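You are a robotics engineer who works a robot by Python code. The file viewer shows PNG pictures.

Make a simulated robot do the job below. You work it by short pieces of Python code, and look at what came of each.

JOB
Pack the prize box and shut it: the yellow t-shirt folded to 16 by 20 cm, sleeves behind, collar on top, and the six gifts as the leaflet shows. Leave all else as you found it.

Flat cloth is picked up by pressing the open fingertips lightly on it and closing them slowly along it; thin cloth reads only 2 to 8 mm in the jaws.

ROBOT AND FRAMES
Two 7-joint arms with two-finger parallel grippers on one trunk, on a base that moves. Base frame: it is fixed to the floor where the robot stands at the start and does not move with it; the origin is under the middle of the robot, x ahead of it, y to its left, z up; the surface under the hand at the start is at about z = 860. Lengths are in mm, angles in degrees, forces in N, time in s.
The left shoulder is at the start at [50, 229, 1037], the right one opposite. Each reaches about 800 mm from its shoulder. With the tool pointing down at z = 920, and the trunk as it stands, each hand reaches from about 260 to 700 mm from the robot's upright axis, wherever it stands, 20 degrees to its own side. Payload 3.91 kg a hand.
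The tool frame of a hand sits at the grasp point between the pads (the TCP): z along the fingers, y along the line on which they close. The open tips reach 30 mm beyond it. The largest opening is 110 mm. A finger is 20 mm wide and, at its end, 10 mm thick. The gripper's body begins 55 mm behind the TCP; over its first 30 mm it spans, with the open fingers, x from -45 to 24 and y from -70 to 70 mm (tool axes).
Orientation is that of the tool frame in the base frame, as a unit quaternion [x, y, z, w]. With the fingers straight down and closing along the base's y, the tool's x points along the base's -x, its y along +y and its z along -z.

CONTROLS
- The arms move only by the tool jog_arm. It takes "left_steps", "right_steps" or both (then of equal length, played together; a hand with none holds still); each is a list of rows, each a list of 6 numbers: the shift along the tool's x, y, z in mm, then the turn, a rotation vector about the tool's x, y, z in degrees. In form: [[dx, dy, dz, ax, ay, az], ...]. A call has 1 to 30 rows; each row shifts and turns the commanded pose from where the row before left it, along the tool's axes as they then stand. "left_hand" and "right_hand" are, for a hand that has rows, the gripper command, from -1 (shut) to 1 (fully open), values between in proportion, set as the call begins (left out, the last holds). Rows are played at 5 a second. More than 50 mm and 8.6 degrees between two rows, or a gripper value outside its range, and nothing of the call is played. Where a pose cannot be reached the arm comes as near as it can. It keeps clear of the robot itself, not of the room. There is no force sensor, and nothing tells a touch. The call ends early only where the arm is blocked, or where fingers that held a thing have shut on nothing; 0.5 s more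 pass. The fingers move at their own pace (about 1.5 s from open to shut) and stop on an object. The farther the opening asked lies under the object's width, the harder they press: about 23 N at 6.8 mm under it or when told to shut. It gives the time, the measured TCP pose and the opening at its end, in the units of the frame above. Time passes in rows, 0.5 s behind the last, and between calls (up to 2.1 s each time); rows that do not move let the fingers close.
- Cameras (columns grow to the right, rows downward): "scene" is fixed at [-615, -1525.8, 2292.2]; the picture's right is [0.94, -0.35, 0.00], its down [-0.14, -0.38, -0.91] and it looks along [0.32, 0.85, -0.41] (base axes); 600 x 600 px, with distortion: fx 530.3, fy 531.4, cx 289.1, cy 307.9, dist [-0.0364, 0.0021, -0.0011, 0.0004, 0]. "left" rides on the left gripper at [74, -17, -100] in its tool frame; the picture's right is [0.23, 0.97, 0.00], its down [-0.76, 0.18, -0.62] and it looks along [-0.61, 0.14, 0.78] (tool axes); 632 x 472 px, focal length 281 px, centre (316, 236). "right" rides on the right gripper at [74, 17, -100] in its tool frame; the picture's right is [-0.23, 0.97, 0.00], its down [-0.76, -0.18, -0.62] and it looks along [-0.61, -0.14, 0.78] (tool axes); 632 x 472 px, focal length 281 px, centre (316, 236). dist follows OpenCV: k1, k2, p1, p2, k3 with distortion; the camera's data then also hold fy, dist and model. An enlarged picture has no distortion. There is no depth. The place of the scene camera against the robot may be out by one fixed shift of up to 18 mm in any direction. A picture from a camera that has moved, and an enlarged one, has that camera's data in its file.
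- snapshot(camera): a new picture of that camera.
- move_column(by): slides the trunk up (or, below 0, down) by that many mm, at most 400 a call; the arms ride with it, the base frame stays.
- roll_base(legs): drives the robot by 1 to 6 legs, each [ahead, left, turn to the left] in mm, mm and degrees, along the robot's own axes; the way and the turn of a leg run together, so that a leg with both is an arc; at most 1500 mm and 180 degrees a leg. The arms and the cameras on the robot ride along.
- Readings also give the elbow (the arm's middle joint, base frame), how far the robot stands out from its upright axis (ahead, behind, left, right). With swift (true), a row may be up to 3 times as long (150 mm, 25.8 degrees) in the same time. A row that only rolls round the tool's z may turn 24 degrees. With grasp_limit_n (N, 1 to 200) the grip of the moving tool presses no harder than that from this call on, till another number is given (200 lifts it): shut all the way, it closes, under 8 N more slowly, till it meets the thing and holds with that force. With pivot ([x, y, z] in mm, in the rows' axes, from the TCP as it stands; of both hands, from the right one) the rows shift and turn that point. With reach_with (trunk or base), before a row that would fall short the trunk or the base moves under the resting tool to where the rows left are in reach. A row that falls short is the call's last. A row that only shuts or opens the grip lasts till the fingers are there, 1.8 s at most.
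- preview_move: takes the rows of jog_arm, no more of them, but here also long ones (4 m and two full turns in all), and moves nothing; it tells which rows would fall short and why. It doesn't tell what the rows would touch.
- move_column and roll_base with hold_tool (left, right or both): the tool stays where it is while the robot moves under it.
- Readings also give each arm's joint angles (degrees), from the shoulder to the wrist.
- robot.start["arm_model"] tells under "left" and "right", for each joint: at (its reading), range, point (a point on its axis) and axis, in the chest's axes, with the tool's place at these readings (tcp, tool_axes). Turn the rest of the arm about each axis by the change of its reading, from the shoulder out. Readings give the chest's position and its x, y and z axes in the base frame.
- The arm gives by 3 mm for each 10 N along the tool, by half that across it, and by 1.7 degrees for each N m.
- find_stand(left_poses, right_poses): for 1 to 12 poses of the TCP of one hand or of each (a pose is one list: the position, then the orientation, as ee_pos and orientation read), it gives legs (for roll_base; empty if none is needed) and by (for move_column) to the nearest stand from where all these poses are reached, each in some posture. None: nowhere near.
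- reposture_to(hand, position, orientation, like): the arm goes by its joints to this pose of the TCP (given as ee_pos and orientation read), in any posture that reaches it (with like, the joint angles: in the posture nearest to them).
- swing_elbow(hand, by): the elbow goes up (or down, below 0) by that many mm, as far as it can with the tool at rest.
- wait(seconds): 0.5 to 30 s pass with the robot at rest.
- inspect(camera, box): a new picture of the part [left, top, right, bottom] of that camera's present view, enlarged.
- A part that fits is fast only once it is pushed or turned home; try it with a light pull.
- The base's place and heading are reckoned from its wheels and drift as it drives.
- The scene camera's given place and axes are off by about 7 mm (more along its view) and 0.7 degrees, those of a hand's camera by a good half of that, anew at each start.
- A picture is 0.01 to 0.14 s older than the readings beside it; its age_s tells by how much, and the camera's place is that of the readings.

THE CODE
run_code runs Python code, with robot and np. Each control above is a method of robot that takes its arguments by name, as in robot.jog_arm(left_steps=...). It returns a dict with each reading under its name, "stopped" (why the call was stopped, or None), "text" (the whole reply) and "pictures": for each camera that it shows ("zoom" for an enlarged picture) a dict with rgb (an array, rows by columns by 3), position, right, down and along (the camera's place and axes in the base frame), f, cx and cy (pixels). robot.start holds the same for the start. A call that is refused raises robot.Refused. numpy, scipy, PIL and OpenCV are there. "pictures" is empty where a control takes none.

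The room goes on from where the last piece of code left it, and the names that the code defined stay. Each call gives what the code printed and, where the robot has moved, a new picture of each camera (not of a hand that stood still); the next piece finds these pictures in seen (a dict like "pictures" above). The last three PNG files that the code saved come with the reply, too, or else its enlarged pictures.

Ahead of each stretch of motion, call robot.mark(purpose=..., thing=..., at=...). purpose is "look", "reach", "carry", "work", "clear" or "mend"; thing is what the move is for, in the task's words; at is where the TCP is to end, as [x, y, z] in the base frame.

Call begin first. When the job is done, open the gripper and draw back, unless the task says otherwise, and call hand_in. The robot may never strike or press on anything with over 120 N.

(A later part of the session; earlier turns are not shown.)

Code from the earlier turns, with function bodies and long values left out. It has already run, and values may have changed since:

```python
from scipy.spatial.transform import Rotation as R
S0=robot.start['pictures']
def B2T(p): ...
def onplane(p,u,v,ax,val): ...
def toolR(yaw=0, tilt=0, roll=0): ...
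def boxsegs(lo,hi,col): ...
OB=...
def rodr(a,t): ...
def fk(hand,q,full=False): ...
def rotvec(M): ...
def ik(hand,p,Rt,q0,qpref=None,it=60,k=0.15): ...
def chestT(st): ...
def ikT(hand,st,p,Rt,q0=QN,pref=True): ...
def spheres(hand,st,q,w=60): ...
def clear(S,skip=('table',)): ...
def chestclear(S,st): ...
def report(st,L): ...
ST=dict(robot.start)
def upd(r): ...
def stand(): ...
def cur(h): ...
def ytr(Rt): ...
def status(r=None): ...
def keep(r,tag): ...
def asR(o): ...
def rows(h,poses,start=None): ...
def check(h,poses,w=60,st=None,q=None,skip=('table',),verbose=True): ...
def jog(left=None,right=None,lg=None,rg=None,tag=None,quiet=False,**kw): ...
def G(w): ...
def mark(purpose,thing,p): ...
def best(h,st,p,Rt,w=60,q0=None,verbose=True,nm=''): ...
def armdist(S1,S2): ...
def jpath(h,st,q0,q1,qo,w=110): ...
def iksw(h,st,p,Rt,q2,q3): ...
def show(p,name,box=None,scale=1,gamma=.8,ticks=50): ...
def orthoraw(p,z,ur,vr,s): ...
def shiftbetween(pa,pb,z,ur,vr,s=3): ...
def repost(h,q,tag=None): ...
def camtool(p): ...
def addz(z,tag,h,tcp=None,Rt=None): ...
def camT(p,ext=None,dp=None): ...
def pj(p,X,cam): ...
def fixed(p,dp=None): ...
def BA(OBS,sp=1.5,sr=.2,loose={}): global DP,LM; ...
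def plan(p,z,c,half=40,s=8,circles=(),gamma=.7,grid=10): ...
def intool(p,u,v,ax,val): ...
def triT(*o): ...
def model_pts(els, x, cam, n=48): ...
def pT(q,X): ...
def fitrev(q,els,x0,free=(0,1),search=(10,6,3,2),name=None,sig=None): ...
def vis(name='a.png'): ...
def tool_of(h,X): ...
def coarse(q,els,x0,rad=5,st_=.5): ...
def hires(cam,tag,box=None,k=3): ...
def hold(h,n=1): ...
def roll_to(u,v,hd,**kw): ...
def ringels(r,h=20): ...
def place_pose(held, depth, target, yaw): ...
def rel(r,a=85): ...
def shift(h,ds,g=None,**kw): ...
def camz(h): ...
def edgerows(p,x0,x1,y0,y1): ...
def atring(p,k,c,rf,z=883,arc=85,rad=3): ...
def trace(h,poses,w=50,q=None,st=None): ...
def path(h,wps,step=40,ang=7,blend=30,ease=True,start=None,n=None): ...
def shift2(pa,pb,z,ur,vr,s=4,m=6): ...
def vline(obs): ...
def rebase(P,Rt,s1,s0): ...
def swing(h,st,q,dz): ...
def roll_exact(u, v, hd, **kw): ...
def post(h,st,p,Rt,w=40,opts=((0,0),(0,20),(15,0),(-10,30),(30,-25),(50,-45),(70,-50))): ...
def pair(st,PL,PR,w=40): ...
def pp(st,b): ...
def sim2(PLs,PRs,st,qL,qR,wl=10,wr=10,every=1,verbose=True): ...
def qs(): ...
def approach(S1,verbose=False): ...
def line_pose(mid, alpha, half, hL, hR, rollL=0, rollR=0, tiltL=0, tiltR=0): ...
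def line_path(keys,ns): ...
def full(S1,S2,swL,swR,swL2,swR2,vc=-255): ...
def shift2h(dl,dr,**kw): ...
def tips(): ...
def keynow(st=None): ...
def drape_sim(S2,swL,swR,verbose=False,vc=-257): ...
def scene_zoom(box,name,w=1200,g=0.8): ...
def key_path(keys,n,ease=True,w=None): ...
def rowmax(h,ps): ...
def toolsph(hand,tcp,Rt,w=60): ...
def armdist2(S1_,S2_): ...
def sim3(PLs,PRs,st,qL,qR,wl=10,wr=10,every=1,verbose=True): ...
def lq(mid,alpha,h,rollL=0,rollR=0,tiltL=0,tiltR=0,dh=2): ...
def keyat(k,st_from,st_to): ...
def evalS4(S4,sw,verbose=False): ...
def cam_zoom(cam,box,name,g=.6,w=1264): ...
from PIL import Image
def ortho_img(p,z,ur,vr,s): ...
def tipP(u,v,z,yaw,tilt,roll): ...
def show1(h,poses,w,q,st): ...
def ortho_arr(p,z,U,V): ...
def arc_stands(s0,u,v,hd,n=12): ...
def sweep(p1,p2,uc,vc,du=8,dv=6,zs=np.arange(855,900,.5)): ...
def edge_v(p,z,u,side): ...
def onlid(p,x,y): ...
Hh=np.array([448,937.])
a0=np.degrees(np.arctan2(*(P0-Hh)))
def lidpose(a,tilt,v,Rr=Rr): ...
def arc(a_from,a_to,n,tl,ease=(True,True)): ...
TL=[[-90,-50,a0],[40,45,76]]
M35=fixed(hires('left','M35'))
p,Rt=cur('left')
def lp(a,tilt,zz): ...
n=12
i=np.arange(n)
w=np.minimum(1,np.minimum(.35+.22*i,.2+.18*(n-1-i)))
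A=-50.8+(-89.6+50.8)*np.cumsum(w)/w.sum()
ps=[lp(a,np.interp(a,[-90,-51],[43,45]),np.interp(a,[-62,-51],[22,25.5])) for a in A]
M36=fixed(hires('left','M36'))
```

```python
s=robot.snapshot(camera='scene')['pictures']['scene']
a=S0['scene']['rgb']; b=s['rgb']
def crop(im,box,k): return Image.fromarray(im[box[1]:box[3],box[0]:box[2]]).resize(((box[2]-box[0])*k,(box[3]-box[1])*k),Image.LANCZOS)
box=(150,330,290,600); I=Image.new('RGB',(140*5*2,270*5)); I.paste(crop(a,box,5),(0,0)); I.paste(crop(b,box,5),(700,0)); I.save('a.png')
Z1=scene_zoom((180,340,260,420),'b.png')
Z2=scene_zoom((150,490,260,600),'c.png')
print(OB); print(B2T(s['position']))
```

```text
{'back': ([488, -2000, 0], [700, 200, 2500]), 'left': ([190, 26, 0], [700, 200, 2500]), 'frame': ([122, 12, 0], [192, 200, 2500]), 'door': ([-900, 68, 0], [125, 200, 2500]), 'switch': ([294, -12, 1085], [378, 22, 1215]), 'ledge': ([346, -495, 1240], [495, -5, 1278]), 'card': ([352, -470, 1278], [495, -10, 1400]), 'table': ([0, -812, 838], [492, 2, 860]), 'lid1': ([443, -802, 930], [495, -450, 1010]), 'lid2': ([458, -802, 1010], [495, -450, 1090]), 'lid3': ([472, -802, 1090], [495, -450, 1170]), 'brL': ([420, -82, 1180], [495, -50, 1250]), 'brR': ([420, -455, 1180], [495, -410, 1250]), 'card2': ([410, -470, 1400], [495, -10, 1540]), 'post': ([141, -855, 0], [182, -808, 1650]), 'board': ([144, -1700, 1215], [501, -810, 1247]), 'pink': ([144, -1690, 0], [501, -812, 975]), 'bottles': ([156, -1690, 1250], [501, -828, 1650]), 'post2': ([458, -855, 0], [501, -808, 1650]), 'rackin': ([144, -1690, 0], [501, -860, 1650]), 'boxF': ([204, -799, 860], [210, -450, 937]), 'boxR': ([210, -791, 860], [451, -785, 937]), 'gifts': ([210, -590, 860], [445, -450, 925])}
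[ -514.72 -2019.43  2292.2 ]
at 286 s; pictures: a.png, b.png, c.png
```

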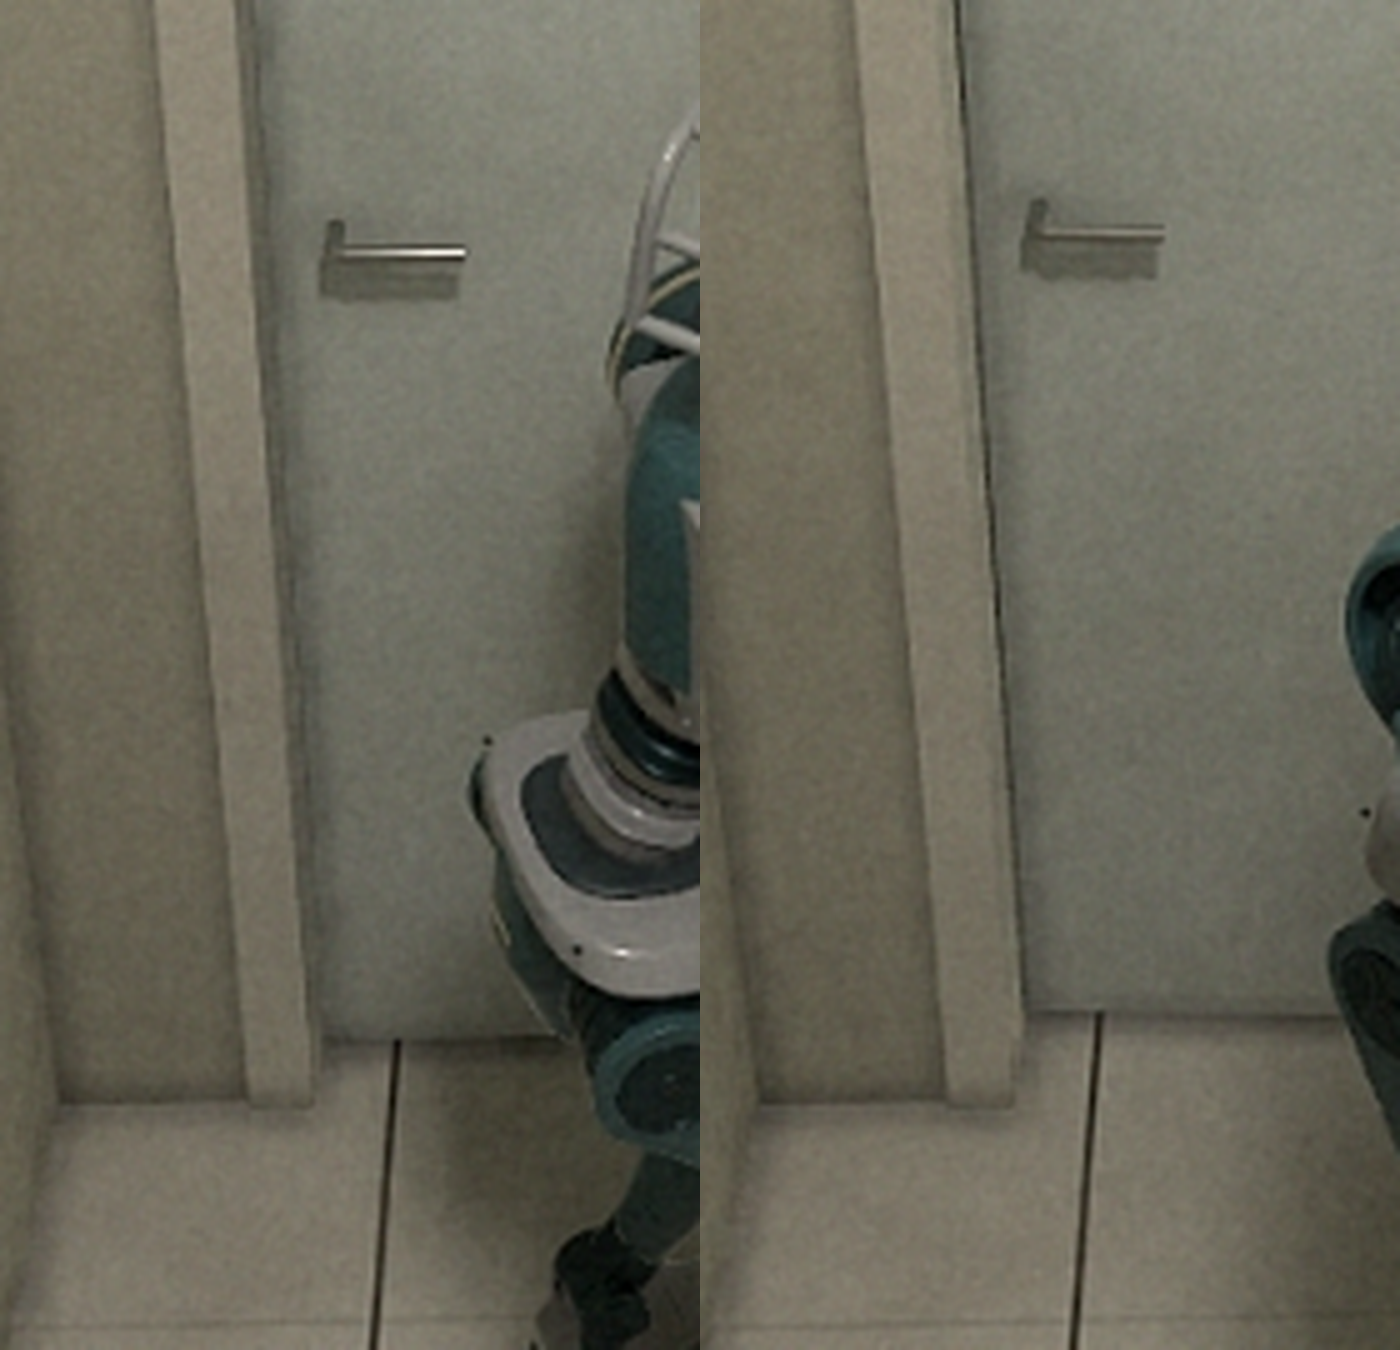

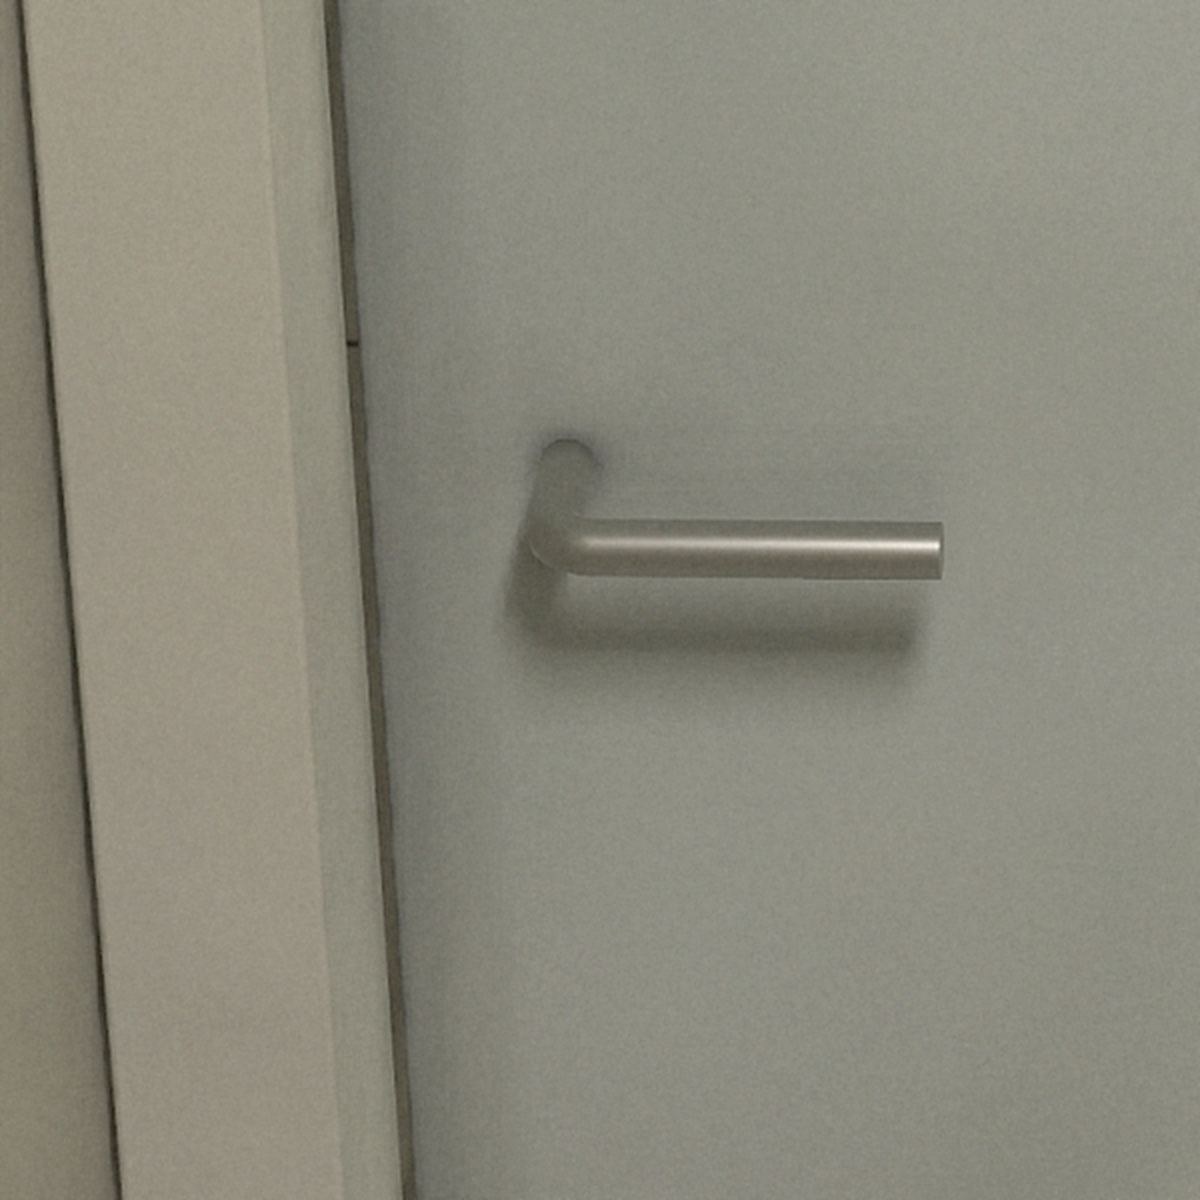

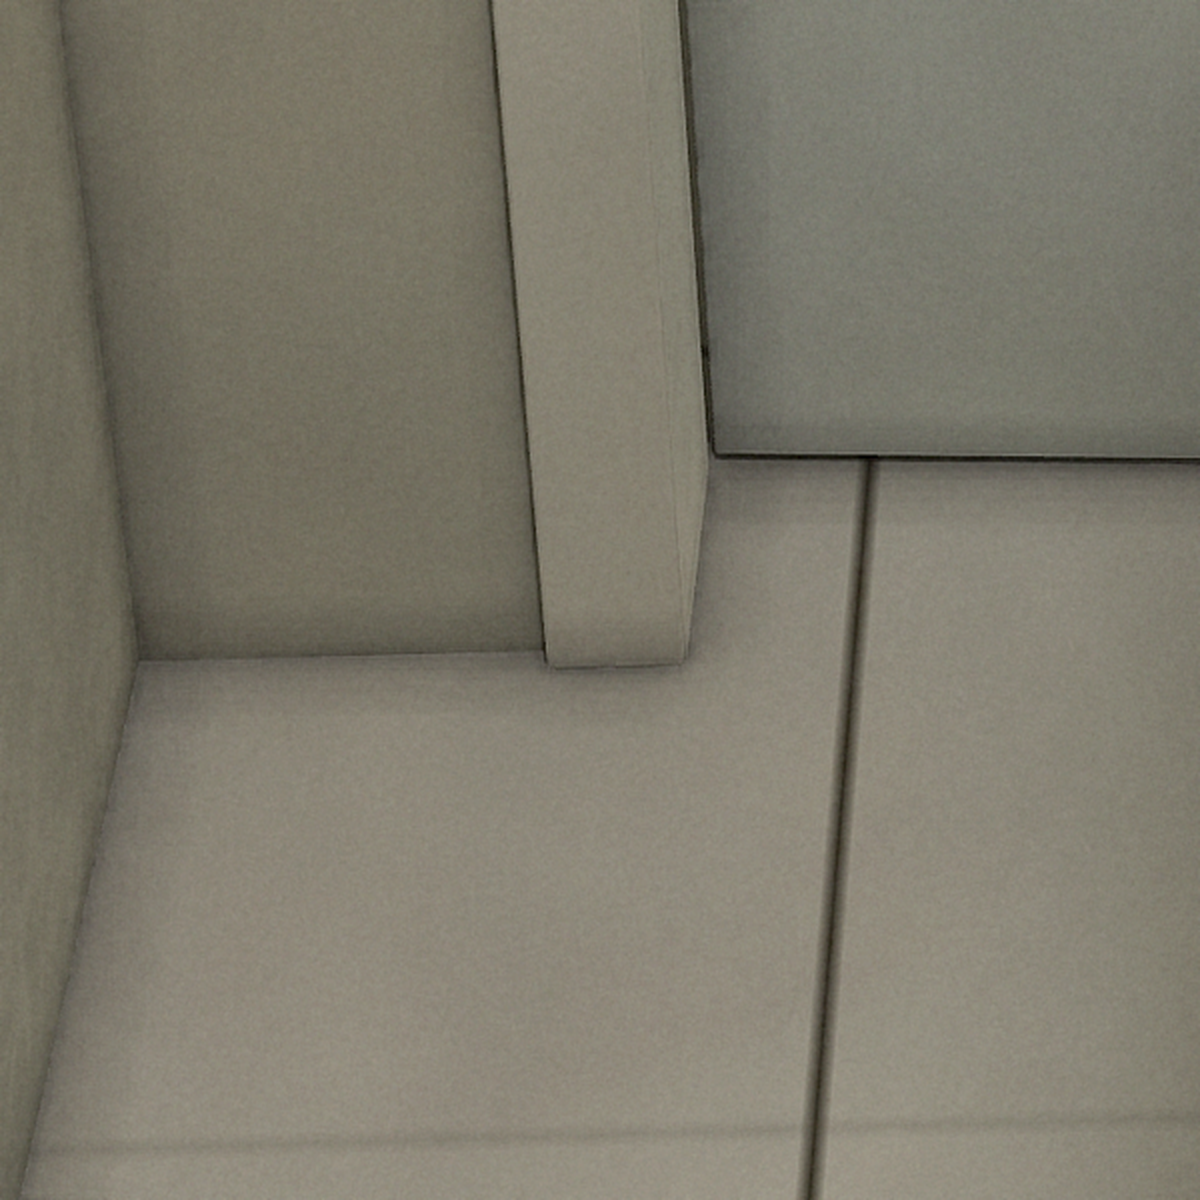

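```python
k=Z2['rgb'].shape[1]/1200; print(Z2['rgb'].shape, Z1['rgb'].shape)
def f2(x,y,ax=2,val=0): return onplane(Z2,x*k,y*k,ax,val).round()
def f1(x,y,ax,val): return onplane(Z1,x*k,y*k,ax,val).round()
print('corner',f2(138,659),'wall',f2(545,650),'casing',f2(552,668),f2(683,664),'jamb back',f2(709,462),'rear wall',f2(22,1190))
print('door bottom z0',f2(716,458),f2(1195,463),'z8',f2(716,455,2,8),f2(1195,458,2,8))
s0=S0['scene']
print('S0 door bottom',onplane(s0,229.6,537.8,2,8).round(),'now',onplane(s,229.9,532.3,2,8).round())
for vd in (150,170,190):
    root=f1(567,467,1,vd); print(vd,'root',root,'elbow',f1(560,545,2,root[2]),'end',f1(942,550,2,root[2]), 'S0 end',onplane(s0,242.8,380.3,2,root[2]).round(),'now',onplane(s,242.3,376.3,2,root[2]).round())
# keys box and switch box on the rear wall
uw=f2(138,659)[0]
print('wall pts',[onplane(s,x/2,y/2,0,uw).round() for x,y in ((215,673),(150,768),(62,748),(0,830))])
for du in (60,80,100): print(du,[onplane(s,x/2,y/2,0,uw+du).round() for x,y in ((247,673),(186,790),(207,922),(265,790),(140,748),(42,905),(184,975))])
print(ST.keys()); print(ST['text'] if 'text' in ST else '')
```

```text
(600, 600, 3) (600, 600, 3)
corner [-1118.     5.     0.] wall [-918.    4.    0.] casing [-913.   -7.    0.] [-849.   -7.    0.] jamb back [-848.  118.    0.] rear wall [-1116.  -281.     0.]
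door bottom z0 [-845.  120.    0.] [-600.  108.    0.] z8 [-844.  115.    8.] [-599.  104.    8.]
S0 door bottom [-764.   73.    8.] now [-765.  111.    8.]
150 root [-778.  150. 1002.] elbow [-776.  103. 1002.] end [-657.   96. 1002.] S0 end [-656.   66. 1002.] now [-660.  101. 1002.]
170 root [-780.  170.  990.] elbow [-778.  123.  990.] end [-659.  116.  990.] S0 end [-657.   85.  990.] now [-661.  120.  990.]
190 root [-783.  190.  978.] elbow [-781.  143.  978.] end [-660.  136.  978.] S0 end [-658.  104.  978.] now [-662.  140.  978.]
wall pts [array([-1118.,  -283.,  1413.]), array([-1118.,  -633.,  1430.]), array([-1118.,  -873.,  1610.]), array([-1118., -1043.,  1608.])]
60 [array([-1058.,  -289.,  1415.]), array([-1058.,  -661.,  1408.]), array([-1058.,  -675.,  1170.]), array([-1058.,  -283.,  1160.]), array([-1058.,  -789.,  1558.]), array([-1058., -1103.,  1553.]), array([-1058.,  -796.,  1172.])]
80 [array([-1038.,  -353.,  1447.]), array([-1038.,  -711.,  1441.]), array([-1038.,  -724.,  1211.]), array([-1038.,  -347.,  1201.]), array([-1038.,  -834.,  1585.]), array([-1038., -1137.,  1580.]), array([-1038.,  -841.,  1213.])]
100 [array([-1018.,  -417.,  1479.]), array([-1018.,  -761.,  1473.]), array([-1018.,  -774.,  1252.]), array([-1018.,  -411.,  1243.]), array([-1018.,  -880.,  1612.]), array([-1018., -1171.,  1607.]), array([-1018.,  -886.,  1254.])]
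dict_keys(['stopped', 'text', 'clock', 'left_ee_pos', 'left_orientation', 'left_gripper_width', 'left_joint angles', 'left_elbow', 'right_ee_pos', 'right_orientation', 'right_gripper_width', 'right_joint angles', 'right_elbow', 'trunk travel left (down, up)', 'robot x, y, heading', 'stands out', 'chest position', 'chest axes', 'pictures', 'arm_model', 'stopped (left hand)', "right joints allow a turn about the tool's z of", "left joints allow a turn about the tool's z of", 'left hand out of reach, approached as far as the arm can'])
clock: 286.3
left_ee_pos: [488.8, -423.0, 961.8]
left_orientation: [0.141, 0.919, -0.058, 0.364]
left_gripper_width: 59.8
left_joint angles: [53.6, 51.0, -77.0, 126.0, 21.6, -105.6, 107.3]
left_elbow: [546.9, -144.0, 1108.2]
right_ee_pos: [119.9, -657.8, 1140.1]
right_orientation: [-0.201, 0.821, -0.526, 0.094]
right_gripper_width: 22.3
right_joint angles: [31.4, 22.7, -33.3, 143.8, -7.5, -108.9, -52.9]
right_elbow: [-132.9, -558.2, 989.9]
left joints allow a turn about the tool's z of: [320.0, -130.0]
trunk travel left (down, up): [-449.0, 54.0]
robot x, y, heading: [41.8, -193.2, -58.1]
stands out: [470.0, 300.0, 520.0, 410.0]
chest position: [40.3, -196.1, 1229.7]
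chest axes: [[0.5262, -0.8503, 0.0006], [0.8503, 0.5262, 0.0001], [-0.0004, 0.0004, 1.0]]
at 286 s; pictures: none, as the robot has not moved
```

```python
sts=sorted({tuple(np.round(v['stand'][:3])) for k,v in list(globals().items()) if isinstance(v,dict) and 'stand' in v}); print(sts); print(B2T([0,0,0]))
root=f1(567,467,1,111); print(root,f1(560,545,2,root[2]),f1(942,550,2,root[2]))
for uu in (-1000,-900,-800): print(onplane(s,48,582,0,uu).round())
S=spheres('right',stand(),qs()[1],22); print(np.c_[S.round(),(np.hypot(S[:,0]-stand()[0],S[:,1]-stand()[1])+S[:,3]).round()])
```

```text
[(np.float64(-421.0), np.float64(-377.0), np.float64(19.0)), (np.float64(-383.0), np.float64(-425.0), np.float64(6.0)), (np.float64(-321.0), np.float64(-550.0), np.float64(-40.0)), (np.float64(-321.0), np.float64(-287.0), np.float64(-13.0)), (np.float64(-320.0), np.float64(-550.0), np.float64(-40.0)), (np.float64(-320.0), np.float64(-288.0), np.float64(-13.0)), (np.float64(-320.0), np.float64(-287.0), np.float64(-13.0)), (np.float64(-319.0), np.float64(-550.0), np.float64(-40.0)), (np.float64(-310.0), np.float64(-385.0), np.float64(19.0)), (np.float64(-309.0), np.float64(-386.0), np.float64(19.0)), (np.float64(-309.0), np.float64(-385.0), np.float64(19.0)), (np.float64(-274.0), np.float64(-463.0), np.float64(-15.0)), (np.float64(-274.0), np.float64(-462.0), np.float64(-15.0)), (np.float64(-273.0), np.float64(-463.0), np.float64(-15.0)), (np.float64(-256.0), np.float64(-530.0), np.float64(0.0)), (np.float64(-255.0), np.float64(-530.0), np.float64(0.0)), (np.float64(-255.0), np.float64(-529.0), np.float64(0.0)), (np.float64(-241.0), np.float64(-305.0), np.float64(-19.0)), (np.float64(-240.0), np.float64(-305.0), np.float64(-19.0)), (np.float64(-224.0), np.float64(-475.0), np.float64(-10.0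)), (np.float64(-223.0), np.float64(-475.0), np.float64(-10.0)), (np.float64(-222.0), np.float64(-475.0), np.float64(-10.0))]
[-421.37 -377.      0.  ]
[-773.  111. 1025.] [-771.   65. 1025.] [-655.   59. 1025.]
[-1000. -1231.  1312.]
[ -900. -1394.  1514.]
[ -800. -1556.  1716.]
[[-428. -758. 1230.   65.  299.]
 [-413. -806. 1170.   65.  337.]
 [-399. -853. 1110.   65.  378.]
 [-384. -901. 1050.   65.  422.]
 [-370. -948.  991.   65.  466.]
 [-338. -925. 1037.   52.  428.]
 [-307. -903. 1083.   52.  405.]
 [-276. -880. 1129.   52.  385.]
 [-245. -858. 1175.   52.  369.]
 [-213. -835. 1221.   52.  357.]
 [-213. -835. 1221.   48.  352.]
 [-183. -868. 1200.   38.  385.]
 [-226. -940. 1175.   23.  425.]
 [-129. -906. 1201.   33.  438.]
 [-139. -898. 1174.   35.  428.]
 [-149. -890. 1147.   33.  414.]
 [ -80. -978. 1144.    9.  500.]
 [ -97. -959. 1159.   11.  477.]
 [-119. -936. 1174.   13.  448.]
 [ -90. -971. 1119.    9.  489.]
 [-109. -950. 1129.   11.  464.]
 [-130. -927. 1144.   13.  435.]]
at 286 s; pictures: none, as the robot has not moved
```

```python
for k_ in ('lid1','lid2','lid3','boxF','boxR','gifts'): OB.pop(k_,None)
OB['box']=([205,-800,860],[455,-440,942]); OB['jambL']=([-915,-10,0],[-845,200,2500]); OB['wallL']=([-1300,4,0],[-915,200,2500]); OB['rear']=([-1300,-2000,0],[-1118,200,2500])
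OB['swbox']=([-1118,-720,1150],[-1010,-280,1450]); OB['keys']=([-1118,-1200,1150],[-980,-780,1620]); OB['door']=([-850,75,0],[125,200,2500])
def doorR(yaw,tilt,spin): return toolR(yaw,tilt,0)@R.from_euler('z',spin,degrees=True).as_matrix()
def rel(pose,sa,sb):
    Rz=R.from_euler('z',sb[2]-sa[2],degrees=True).as_matrix(); return (Rz@(pose[0]-np.array([sa[0],sa[1],0]))+np.array([sb[0],sb[1],0]),Rz@pose[1])
st0=stand()
for hd in (55,70):
  for spin in (-90,90):
    stD=np.array([-420,-560,hd,st0[3]]); print('== hd',hd,'spin',spin)
    Rg=doorR(92,72,spin); g=(np.array([-700,62,1025])-14*Rg[:,2],Rg); pre=(g[0]-130*Rg[:,2],Rg)
    carry=rel(pre,stD,st0); print('carry',carry[0].round(),ytr(carry[1]))
    p,Rt=cur('left'); ps=path('left',[(p-40*Rt[:,2]+[0,0,10],Rt),carry],step=45,ang=8)
    q=check('left',ps,70); 
    print([ (clear(spheres('left',s_,q,70))[:2],clear(spheres('right',s_,qs()[1],22),())[:2]) for s_ in arc_stands(st0,*stD[:3],n=8)])
    show1('left',path('left',[g,(g[0]+[0,-40,0],Rg)],start=pre,n=5),50,q,stD)
```

```text
== hd 55 spin -90
carry [ 185. -314. 1069.] [ 87.45   0.   -72.  ]
left rows 15 clear (26, 'box', 16, 0) ikerr 108.0 chest 86 margin 0 q_end [  98.  147. -124.  144.  -12.  -42.  172.]
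[((96, 'door'), (144, 'rackin')), ((96, 'door'), (85, 'post')), ((62, 'door'), (76, 'post')), ((13, 'door'), (110, 'table')), ((-8, 'door'), (83, 'table')), ((-1, 'door'), (71, 'table')), ((34, 'door'), (67, 'table')), ((75, 'swbox'), (67, 'table'))]
  l [-697  -18 1051] [-178    0  -72] [ 102  142 -126  144  -10  -44  172] [-875 -459 1167] (70, 'swbox', 4) 232 4
  l [-699   29 1036] [-178    0  -72] [ 109  135 -129  136   -9  -45  172] [-879 -411 1151] (38, 'door', 16) 258 0
  l [-700   60 1024] [-178    0  -72] [ 114  130 -133  129   -9  -44  172] [-876 -382 1140] (6, 'door', 16) 279 0
  l [-701   52 1020] [-178    0  -72] [ 114  132 -133  130  -10  -43  172] [-876 -391 1137] (14, 'door', 16) 274 0
  l [-701   37 1020] [-178    0  -72] [ 113  134 -133  133  -11  -43  172] [-875 -406 1137] (30, 'door', 16) 265 0
== hd 55 spin 90
carry [ 185. -314. 1069.] [-92.55   0.    72.  ]
left rows 16 clear (25, 'box', 16, 0) ikerr 102.9 chest 84 margin 0 q_end [  48.  131. -104.  144.  -35.  -60.   43.]
[((87, 'door'), (144, 'rackin')), ((62, 'door'), (85, 'post')), ((56, 'door'), (76, 'post')), ((8, 'door'), (110, 'table')), ((-9, 'door'), (83, 'table')), ((-5, 'door'), (71, 'table')), ((31, 'door'), (67, 'table')), ((81, 'swbox'), (67, 'table'))]
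  l [-697  -18 1051] [ 2  0 72] [  49  125 -100  144  -31  -59   41] [-867 -339 1334] (78, 'swbox', 4) 232 3
  l [-699   29 1036] [ 2  0 72] [ 49 118 -96 136 -26 -57  40] [-867 -307 1312] (38, 'door', 19) 258 0
  l [-700   60 1024] [ 2  0 72] [ 50 113 -95 129 -24 -55  39] [-865 -287 1296] (6, 'door', 19) 279 0
  l [-701   52 1020] [ 2  0 72] [ 50 114 -96 130 -25 -56  40] [-865 -288 1297] (14, 'door', 19) 274 0
  l [-701   37 1020] [ 2  0 72] [ 49 115 -98 133 -27 -57  41] [-866 -294 1302] (30, 'door', 19) 265 0
== hd 70 spin -90
carry [ 229. -453. 1069.] [ 72.45   0.   -72.  ]
left rows 14 clear (26, 'box', 16, 0) ikerr 34.9 chest 101 margin 0 q_end [ 116.  118. -139.  144.   -8.  -56.  172.]
[((65, 'door'), (131, 'rackin')), ((33, 'door'), (66, 'post')), ((33, 'door'), (110, 'post')), ((59, 'door'), (86, 'table')), ((16, 'door'), (70, 'table')), ((9, 'door'), (66, 'table')), ((39, 'door'), (66, 'table')), ((25, 'swbox'), (69, 'table'))]
  l [-697  -18 1051] [-178    0  -72] [ 125  115 -146  140   -8  -55  172] [-917 -421 1148] (28, 'swbox', 4) 196 0
  l [-699   29 1036] [-178    0  -72] [ 131  105 -147  131   -9  -55  172] [-916 -371 1170] (27, 'door', 16) 235 72
  l [-700   60 1024] [-178    0  -72] [ 120   92 -147  123  -11  -54  172] [-906 -320 1216] (2, 'door', 16) 252 122
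  l [-701   52 1020] [-178    0  -72] [ 121   93 -147  124  -12  -55  172] [-908 -325 1212] (7, 'door', 16) 248 121
  l [-701   37 1020] [-178    0  -72] [ 126   98 -147  128  -13  -56  172] [-914 -347 1196] (15, 'door', 16) 240 108
== hd 70 spin 90
carry [ 229. -453. 1069.] [-107.55    0.     72.  ]
left rows 17 clear (25, 'box', 16, 0) ikerr 29.7 chest 91 margin 0 q_end [ 66. 107. -99. 144. -16. -61.  17.]
[((65, 'door'), (131, 'rackin')), ((20, 'door'), (66, 'post')), ((8, 'door'), (110, 'post')), ((30, 'door'), (86, 'table')), ((15, 'door'), (70, 'table')), ((8, 'door'), (66, 'table')), ((38, 'door'), (66, 'table')), ((20, 'swbox'), (69, 'table'))]
  l [-697  -18 1051] [ 2  0 72] [ 66 102 -98 140 -14 -60  17] [-922 -370 1246] (23, 'swbox', 4) 196 0
  l [-699   29 1036] [ 2  0 72] [ 67  96 -97 130 -12 -56  17] [-913 -338 1231] (32, 'swbox', 4) 227 0
  l [-700   60 1024] [ 2  0 72] [ 67  91 -97 123 -12 -54  18] [-905 -317 1222] (6, 'door', 19) 251 0
  l [-701   52 1020] [ 2  0 72] [ 67  92 -98 124 -13 -55  19] [-907 -320 1223] (14, 'door', 19) 245 0
  l [-701   37 1020] [ 2  0 72] [ 66  93 -98 127 -15 -56  20] [-910 -328 1226] (30, 'door', 19) 234 0
at 286 s; pictures: none, as the robot has not moved
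```

```python
for (uu,vv,hd) in ((-420,-590,80),(-410,-600,90)):
  for spin in (-90,90):
    stD=np.array([uu,vv,hd,st0[3]]); print('== hd',hd,'spin',spin)
    Rg=doorR(100,65,spin); g=(np.array([-705,62,1025])-14*Rg[:,2],Rg); pre=(g[0]-140*Rg[:,2],Rg)
    carry=rel(pre,stD,st0); print('carry',carry[0].round(),ytr(carry[1]).round())
    p,Rt=cur('left'); ps=path('left',[(p-35*Rt[:,2]+[0,0,20],Rt),carry],step=45,ang=8)
    q=check('left',ps,70); print(robot.preview_move(left_steps=rows('left',ps))['text'])
    print([ (clear(spheres('left',s_,q,70)),clear(spheres('right',s_,qs()[1],22),())[:2]) for s_ in arc_stands(st0,*stD[:3],n=10)])
    show1('left',path('left',[g,(g[0]+[0,-40,0],Rg)],start=pre,n=5),50,q,stD)
```

```text
== hd 80 spin -90
carry [ 256. -577. 1090.] [ 70.   0. -65.]
left rows 14 clear (25, 'box', 16, 0) ikerr 0.4 chest 115 margin 0 q_end [ 37.  75. -47. 137.  11. -78. 172.]
every row is in reach
[((96, 'box', 19), (143, 'rackin')), ((74, 'door', 4), (82, 'post')), ((30, 'door', 4), (74, 'post')), ((11, 'door', 4), (107, 'table')), ((18, 'door', 4), (80, 'table')), ((48, 'door', 16), (69, 'table')), ((21, 'door', 16), (66, 'table')), ((23, 'door', 16), (66, 'table')), ((52, 'door', 16), (68, 'table')), ((28, 'swbox', 4), (75, 'table'))]
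  l [-691  -20 1064] [-170    0  -65] [ 37  73 -48 130  10 -74 170] [-911 -376 1153] (34, 'swbox', 4) 191 0
  l [-699   26 1042] [-170    0  -65] [ 38  67 -49 119   9 -68 167] [-897 -361 1134] (37, 'door', 16) 231 0
  l [-705   60 1024] [-170    0  -65] [ 40  63 -50 110   8 -62 165] [-884 -348 1120] (3, 'door', 16) 255 0
  l [-708   52 1018] [-170    0  -65] [ 38  64 -50 111   7 -62 166] [-888 -354 1122] (11, 'door', 16) 252 0
  l [-708   36 1018] [-170    0  -65] [ 36  67 -50 115   6 -63 169] [-895 -362 1127] (27, 'door', 16) 242 0
== hd 80 spin 90
carry [ 256. -577. 1090.] [-110.    0.   65.]
left rows 17 clear (25, 'box', 16, 0) ikerr 0.0 chest 113 margin 1 q_end [ 83.  79. -97. 137.  13. -76.   3.]
every row is in reach
[((96, 'box', 16), (143, 'rackin')), ((73, 'door', 4), (82, 'post')), ((27, 'door', 4), (74, 'post')), ((5, 'door', 4), (107, 'table')), ((10, 'door', 4), (80, 'table')), ((41, 'door', 4), (69, 'table')), ((21, 'door', 19), (66, 'table')), ((23, 'door', 19), (66, 'table')), ((52, 'door', 19), (68, 'table')), ((26, 'swbox', 4), (75, 'table'))]
  l [-691  -20 1064] [10  0 65] [ 82  77 -97 130  12 -72   3] [-914 -361 1214] (31, 'swbox', 4) 192 0
  l [-699   26 1042] [10  0 65] [ 81  72 -98 119  11 -65   4] [-902 -340 1208] (37, 'door', 19) 235 0
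  l [-705   60 1024] [10  0 65] [ 79  68 -98 110  10 -60   4] [-890 -324 1202] (3, 'door', 19) 260 0
  l [-708   52 1018] [10  0 65] [ 79  69 -99 111   8 -60   5] [-893 -328 1201] (11, 'door', 19) 256 0
  l [-708   36 1018] [10  0 65] [ 78  71 -99 115   7 -62   6] [-899 -337 1202] (27, 'door', 19) 246 0
== hd 90 spin -90
carry [ 257. -675. 1090.] [ 60.   0. -65.]
left rows 14 clear (24, 'box', 16, 0) ikerr 0.0 chest 117 margin 2 q_end [ 44.  57. -50. 126.  11. -77. 159.]
every row is in reach
[((96, 'box', 19), (136, 'rackin')), ((103, 'box', 19), (73, 'post')), ((70, 'door', 4), (86, 'post')), ((41, 'door', 4), (93, 'table')), ((42, 'door', 4), (72, 'table')), ((57, 'door', 16), (66, 'table')), ((21, 'door', 16), (66, 'table')), ((18, 'door', 16), (66, 'table')), ((47, 'door', 16), (69, 'table')), ((60, 'swbox', 4), (84, 'table'))]
  l [-691  -20 1064] [-170    0  -65] [ 45  55 -51 120  10 -72 157] [-883 -406 1103] (70, 'swbox', 4) 202 0
  l [-699   26 1042] [-170    0  -65] [ 47  50 -52 108   9 -65 155] [-867 -388 1094] (37, 'door', 16) 229 0
  l [-705   60 1024] [-170    0  -65] [ 48  46 -53  98   8 -59 154] [-852 -374 1088] (3, 'door', 16) 242 0
  l [-708   52 1018] [-170    0  -65] [ 47  47 -53 100   7 -59 155] [-857 -381 1086] (11, 'door', 16) 241 0
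  l [-708   36 1018] [-170    0  -65] [ 45  50 -53 104   7 -60 156] [-864 -391 1087] (27, 'door', 16) 236 0
== hd 90 spin 90
carry [ 257. -675. 1090.] [-120.    0.   65.]
left rows 18 clear (25, 'box', 16, 0) ikerr 0.0 chest 115 margin 1 q_end [  89.   63. -102.  126.   16.  -71.    2.]
every row is in reach
[((96, 'box', 16), (136, 'rackin')), ((103, 'box', 16), (73, 'post')), ((55, 'door', 4), (86, 'post')), ((22, 'door', 4), (93, 'table')), ((19, 'door', 4), (72, 'table')), ((45, 'door', 4), (66, 'table')), ((21, 'door', 19), (66, 'table')), ((18, 'door', 19), (66, 'table')), ((47, 'door', 19), (69, 'table')), ((38, 'swbox', 4), (84, 'table'))]
  l [-691  -20 1064] [10  0 65] [  88   61 -102  120   15  -67    2] [-900 -381 1219] (45, 'swbox', 4) 208 0
  l [-699   26 1042] [10  0 65] [  86   56 -103  108   14  -60    3] [-884 -360 1212] (37, 'door', 19) 242 0
  l [-705   60 1024] [10  0 65] [  84   52 -103   98   13  -54    3] [-870 -344 1204] (3, 'door', 19) 260 0
  l [-708   52 1018] [10  0 65] [  83   53 -103  100   12  -55    4] [-874 -349 1202] (11, 'door', 19) 257 0
  l [-708   36 1018] [10  0 65] [  83   55 -103  104   11  -57    5] [-881 -357 1202] (27, 'door', 19) 250 0
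at 286 s; pictures: scene
```

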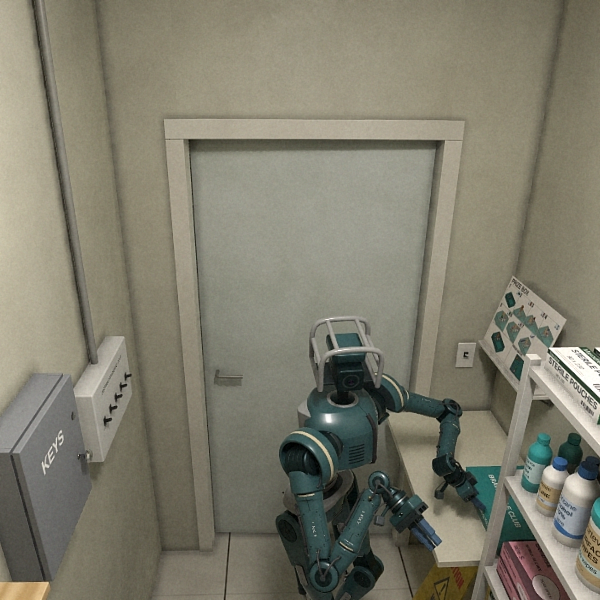

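```python
stD=np.array([-400,-610,90,st0[3]])
Rg=doorR(100,65,90); g=(np.array([-705,62,1025])-14*Rg[:,2],Rg); pre=(g[0]-170*Rg[:,2],Rg)
carry=rel(pre,stD,st0); print(carry[0].round())
p,Rt=cur('left'); ps=[(p,Rt)]*2+path('left',[(p-35*Rt[:,2]+[0,0,20],Rt),carry],step=45,ang=8)
check('left',ps,76)
mark('clear','prize box lid',carry[0])
jog(left=ps,lg=G(76),grasp_limit_n=200)
M37=fixed(hires('left','M37')); show(M37,'a.png',gamma=.7)
z=scene_zoom((440,440,560,560),'b.png')
```

```text
[ 247. -660. 1103.]
left rows 20 clear (5, 'box', 16, 0) ikerr 0.0 chest 114 margin 0 q_end [  90.   66. -100.  130.   17.  -73.    0.]
left [ 247.1 -660.3 1098.1] ytr [-119.5   -0.1   64.5] w 75.9 q [  90   66 -100  130   17  -73    1] elbow [ 151. -284. 1224.]
right [ -96.6 -962.  1139.8] ytr [ 51.   -7.6 -64.4] w 22.3 q [  32   23  -33  144   -8 -109  -53] elbow [-368. -948.  990.]
stand [-319.5 -550.   -39.6 1228.6] t 291.2
at 291 s; pictures: scene, left, a.png, b.png
```

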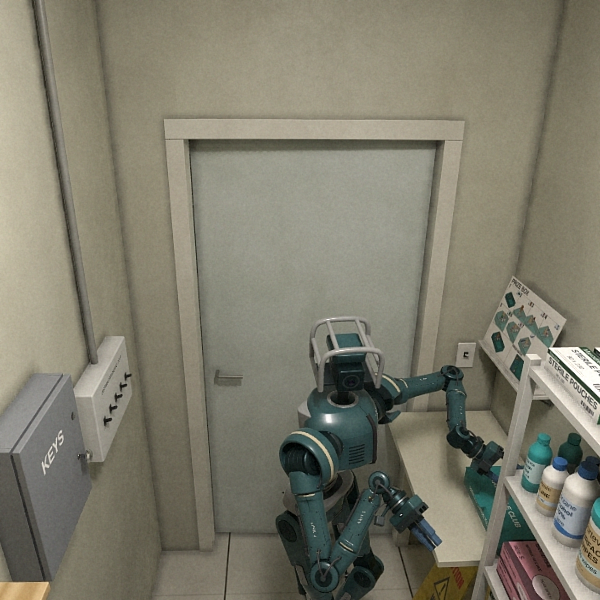

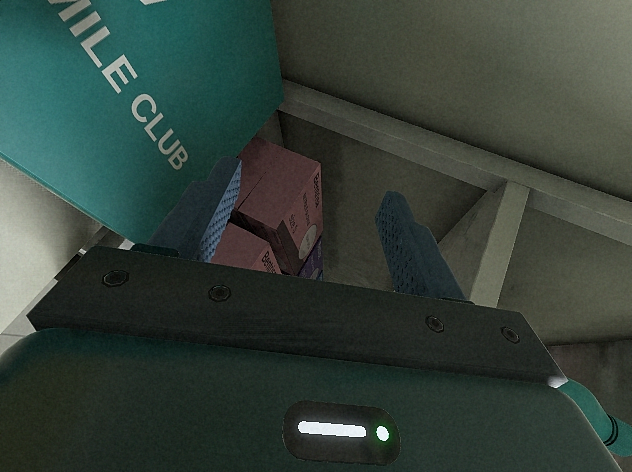

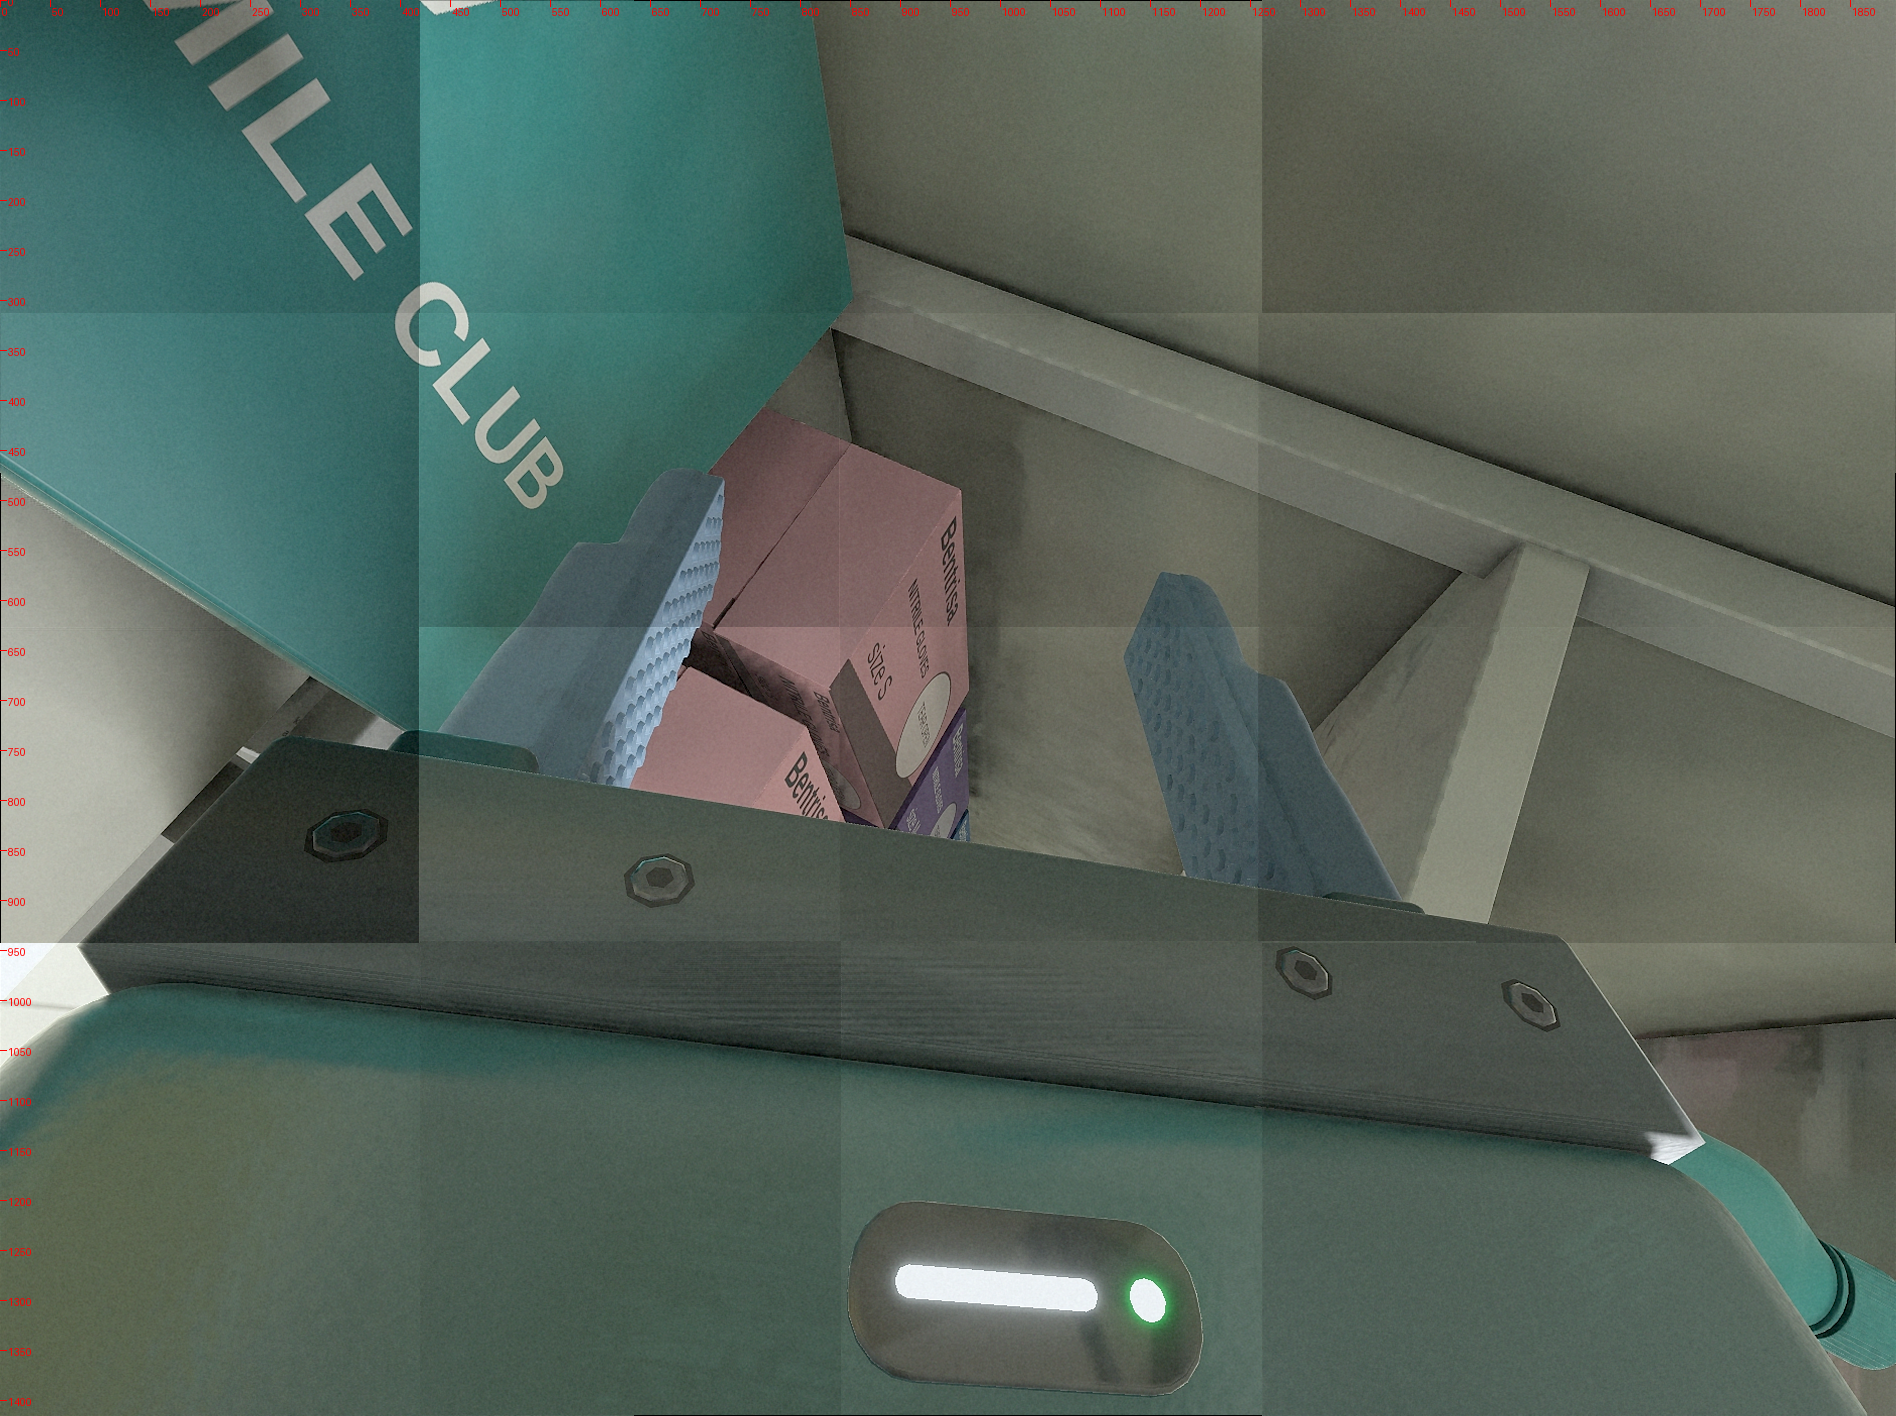

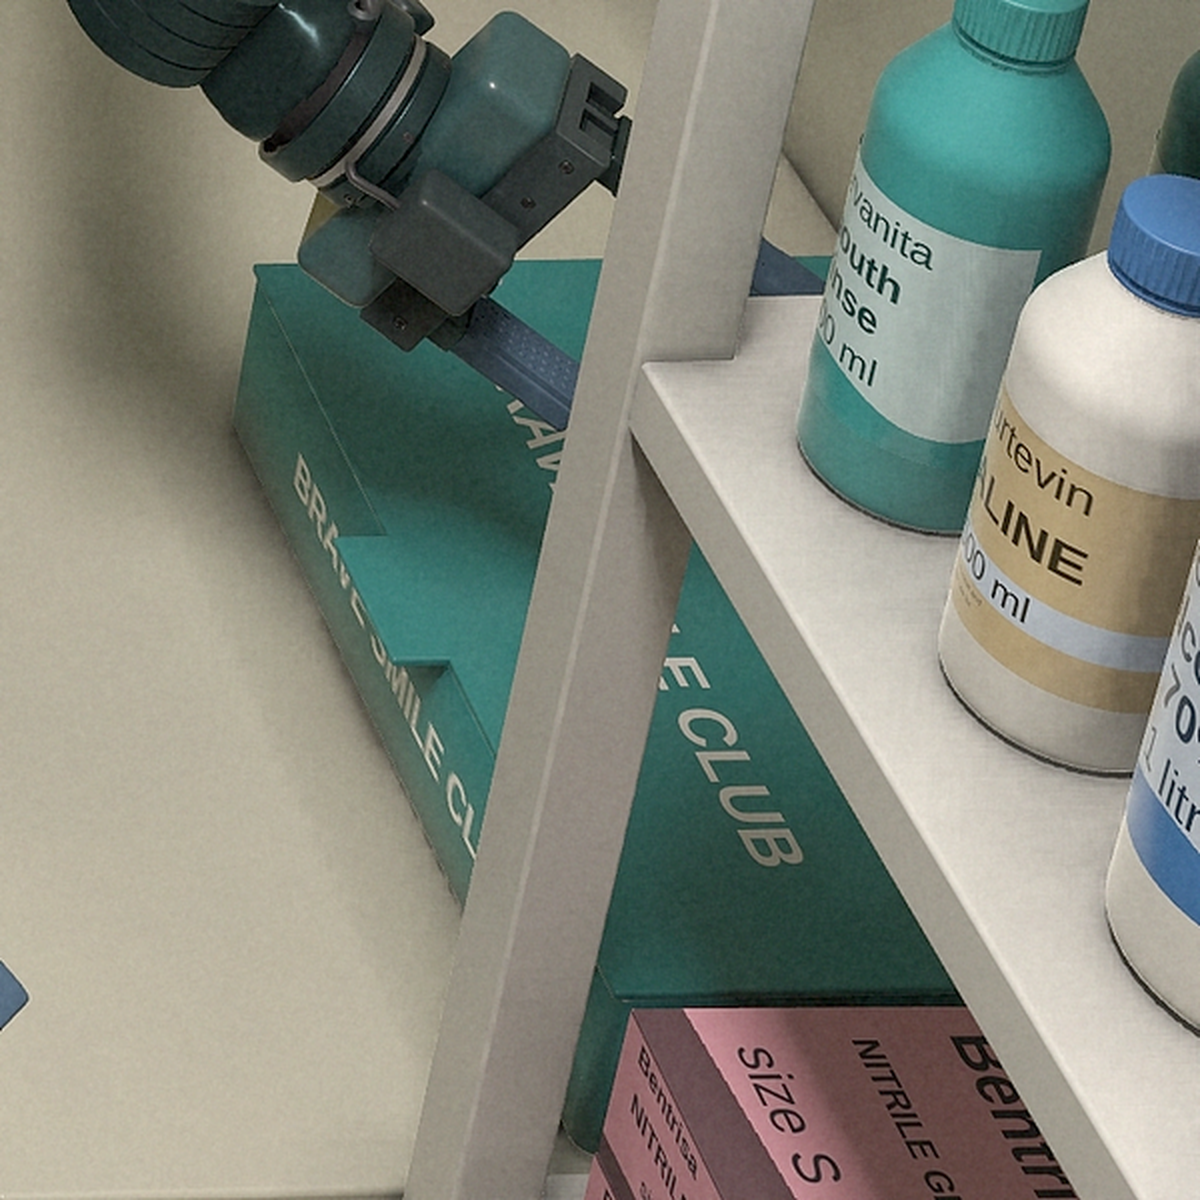

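```python
mark('mend','room door',cur('left')[0])
r=upd(robot.swing_elbow(hand='left',by=-190)); status(r); print(ST['stands out'])
st0=stand(); qL,qR=qs()
def chk_legs(wps):
    s_=st0
    for wp in wps:
        A=arc_stands(s_,*wp,n=8)
        for a in A: print(a[:3].round(),clear(spheres('left',a,qL,76)),clear(spheres('right',a,qR,22),()))
        s_=A[-1]
chk_legs([(-400,-610,90)]); print()
chk_legs([(-385,-560,0),(-400,-610,90)])
```

```text
left [ 247.4 -660.7 1098.4] ytr [-120.    -0.4   64.5] w 75.9 q [ 26  45 -24 130   8 -82 -40] elbow [  88. -313. 1035.]
right [ -96.5 -962.1 1139.6] ytr [ 51.   -7.6 -64.4] w 22.3 q [  31   23  -33  144   -8 -109  -53] elbow [-369. -948.  991.]
stand [-319.4 -550.4  -39.6 1229.7] t 293.4
[560.0, 300.0, 520.0, 410.0]
[-334. -545.  -23.] (102, 'box', 16) (119, 'rackin', 16)
[-350. -544.   -7.] (135, 'door', 4) (57, 'post', 16)
[-365. -547.    9.] (95, 'door', 4) (103, 'table', 4)
[-379. -555.   25.] (95, 'door', 4) (72, 'table', 4)
[-390. -566.   41.] (61, 'door', 19) (66, 'table', 4)
[-397. -579.   58.] (36, 'door', 19) (66, 'table', 4)
[-401. -594.   74.] (61, 'door', 19) (67, 'table', 4)
[-400. -610.   90.] (133, 'door', 19) (79, 'table', 4)

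[-328. -549.  -35.] (102, 'box', 16) (187, 'rackin', 16)
[-336. -548.  -30.] (102, 'box', 16) (161, 'rackin', 16)
[-345. -549.  -25.] (102, 'box', 16) (138, 'rackin', 16)
[-353. -549.  -20.] (102, 'box', 16) (115, 'post', 16)
[-361. -551.  -15.] (105, 'box', 16) (96, 'post', 16)
[-369. -553.  -10.] (125, 'box', 16) (81, 'post', 16)
[-377. -556.   -5.] (140, 'door', 4) (76, 'post', 16)
[-385. -560.    0.] (128, 'door', 4) (89, 'post', 16)
[-391. -564.   11.] (108, 'door', 4) (113, 'table', 4)
[-396. -569.   22.] (108, 'door', 4) (82, 'table', 4)
[-400. -575.   34.] (106, 'door', 19) (70, 'table', 4)
[-403. -582.   45.] (65, 'door', 19) (66, 'table', 4)
[-404. -589.   56.] (47, 'door', 19) (66, 'table', 4)
[-404. -596.   68.] (53, 'door', 19) (66, 'table', 4)
[-403. -603.   79.] (82, 'door', 19) (69, 'table', 4)
[-400. -610.   90.] (133, 'door', 19) (79, 'table', 4)
at 293 s; pictures: scene
```

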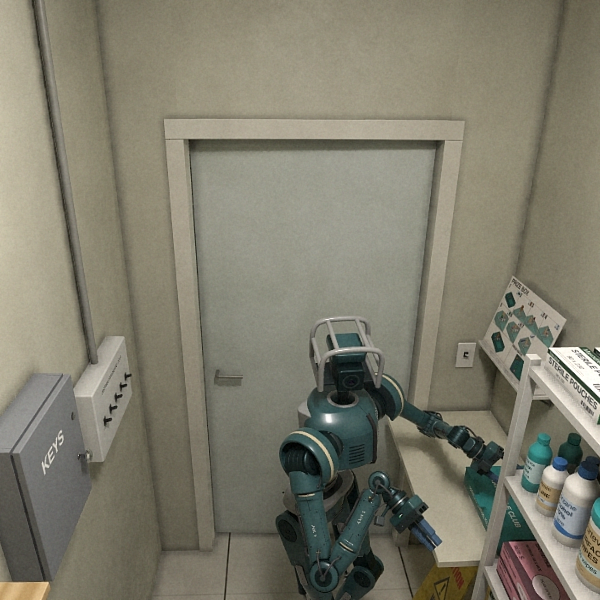

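```python
stD=np.array([-405,-622,90,st0[3]])
mark('mend','room door',rel(cur('left'),st0,stD)[0])
roll_exact(*stD[:3])
M38=fixed(hires('left','M38')); show(M38,'a.png',gamma=.8)
N6=fixed(hires('right','N6')); show(N6,'b.png',gamma=.8)
```

```text
left [-666.7 -106.4 1098.3] ytr [ 8.2 -0.2 64.6] w 75.9 q [ 26  45 -24 130   8 -82 -40] elbow [-843. -446. 1035.]
right [-218.  -191.6 1139.6] ytr [179.   -7.6 -64.4] w 22.3 q [  31   23  -33  144   -8 -109  -53] elbow [ -61. -415.  991.]
stand [-404.6 -621.    88.5 1229.7] t 299.2
at 299 s; pictures: scene, right, left, a.png, b.png
```

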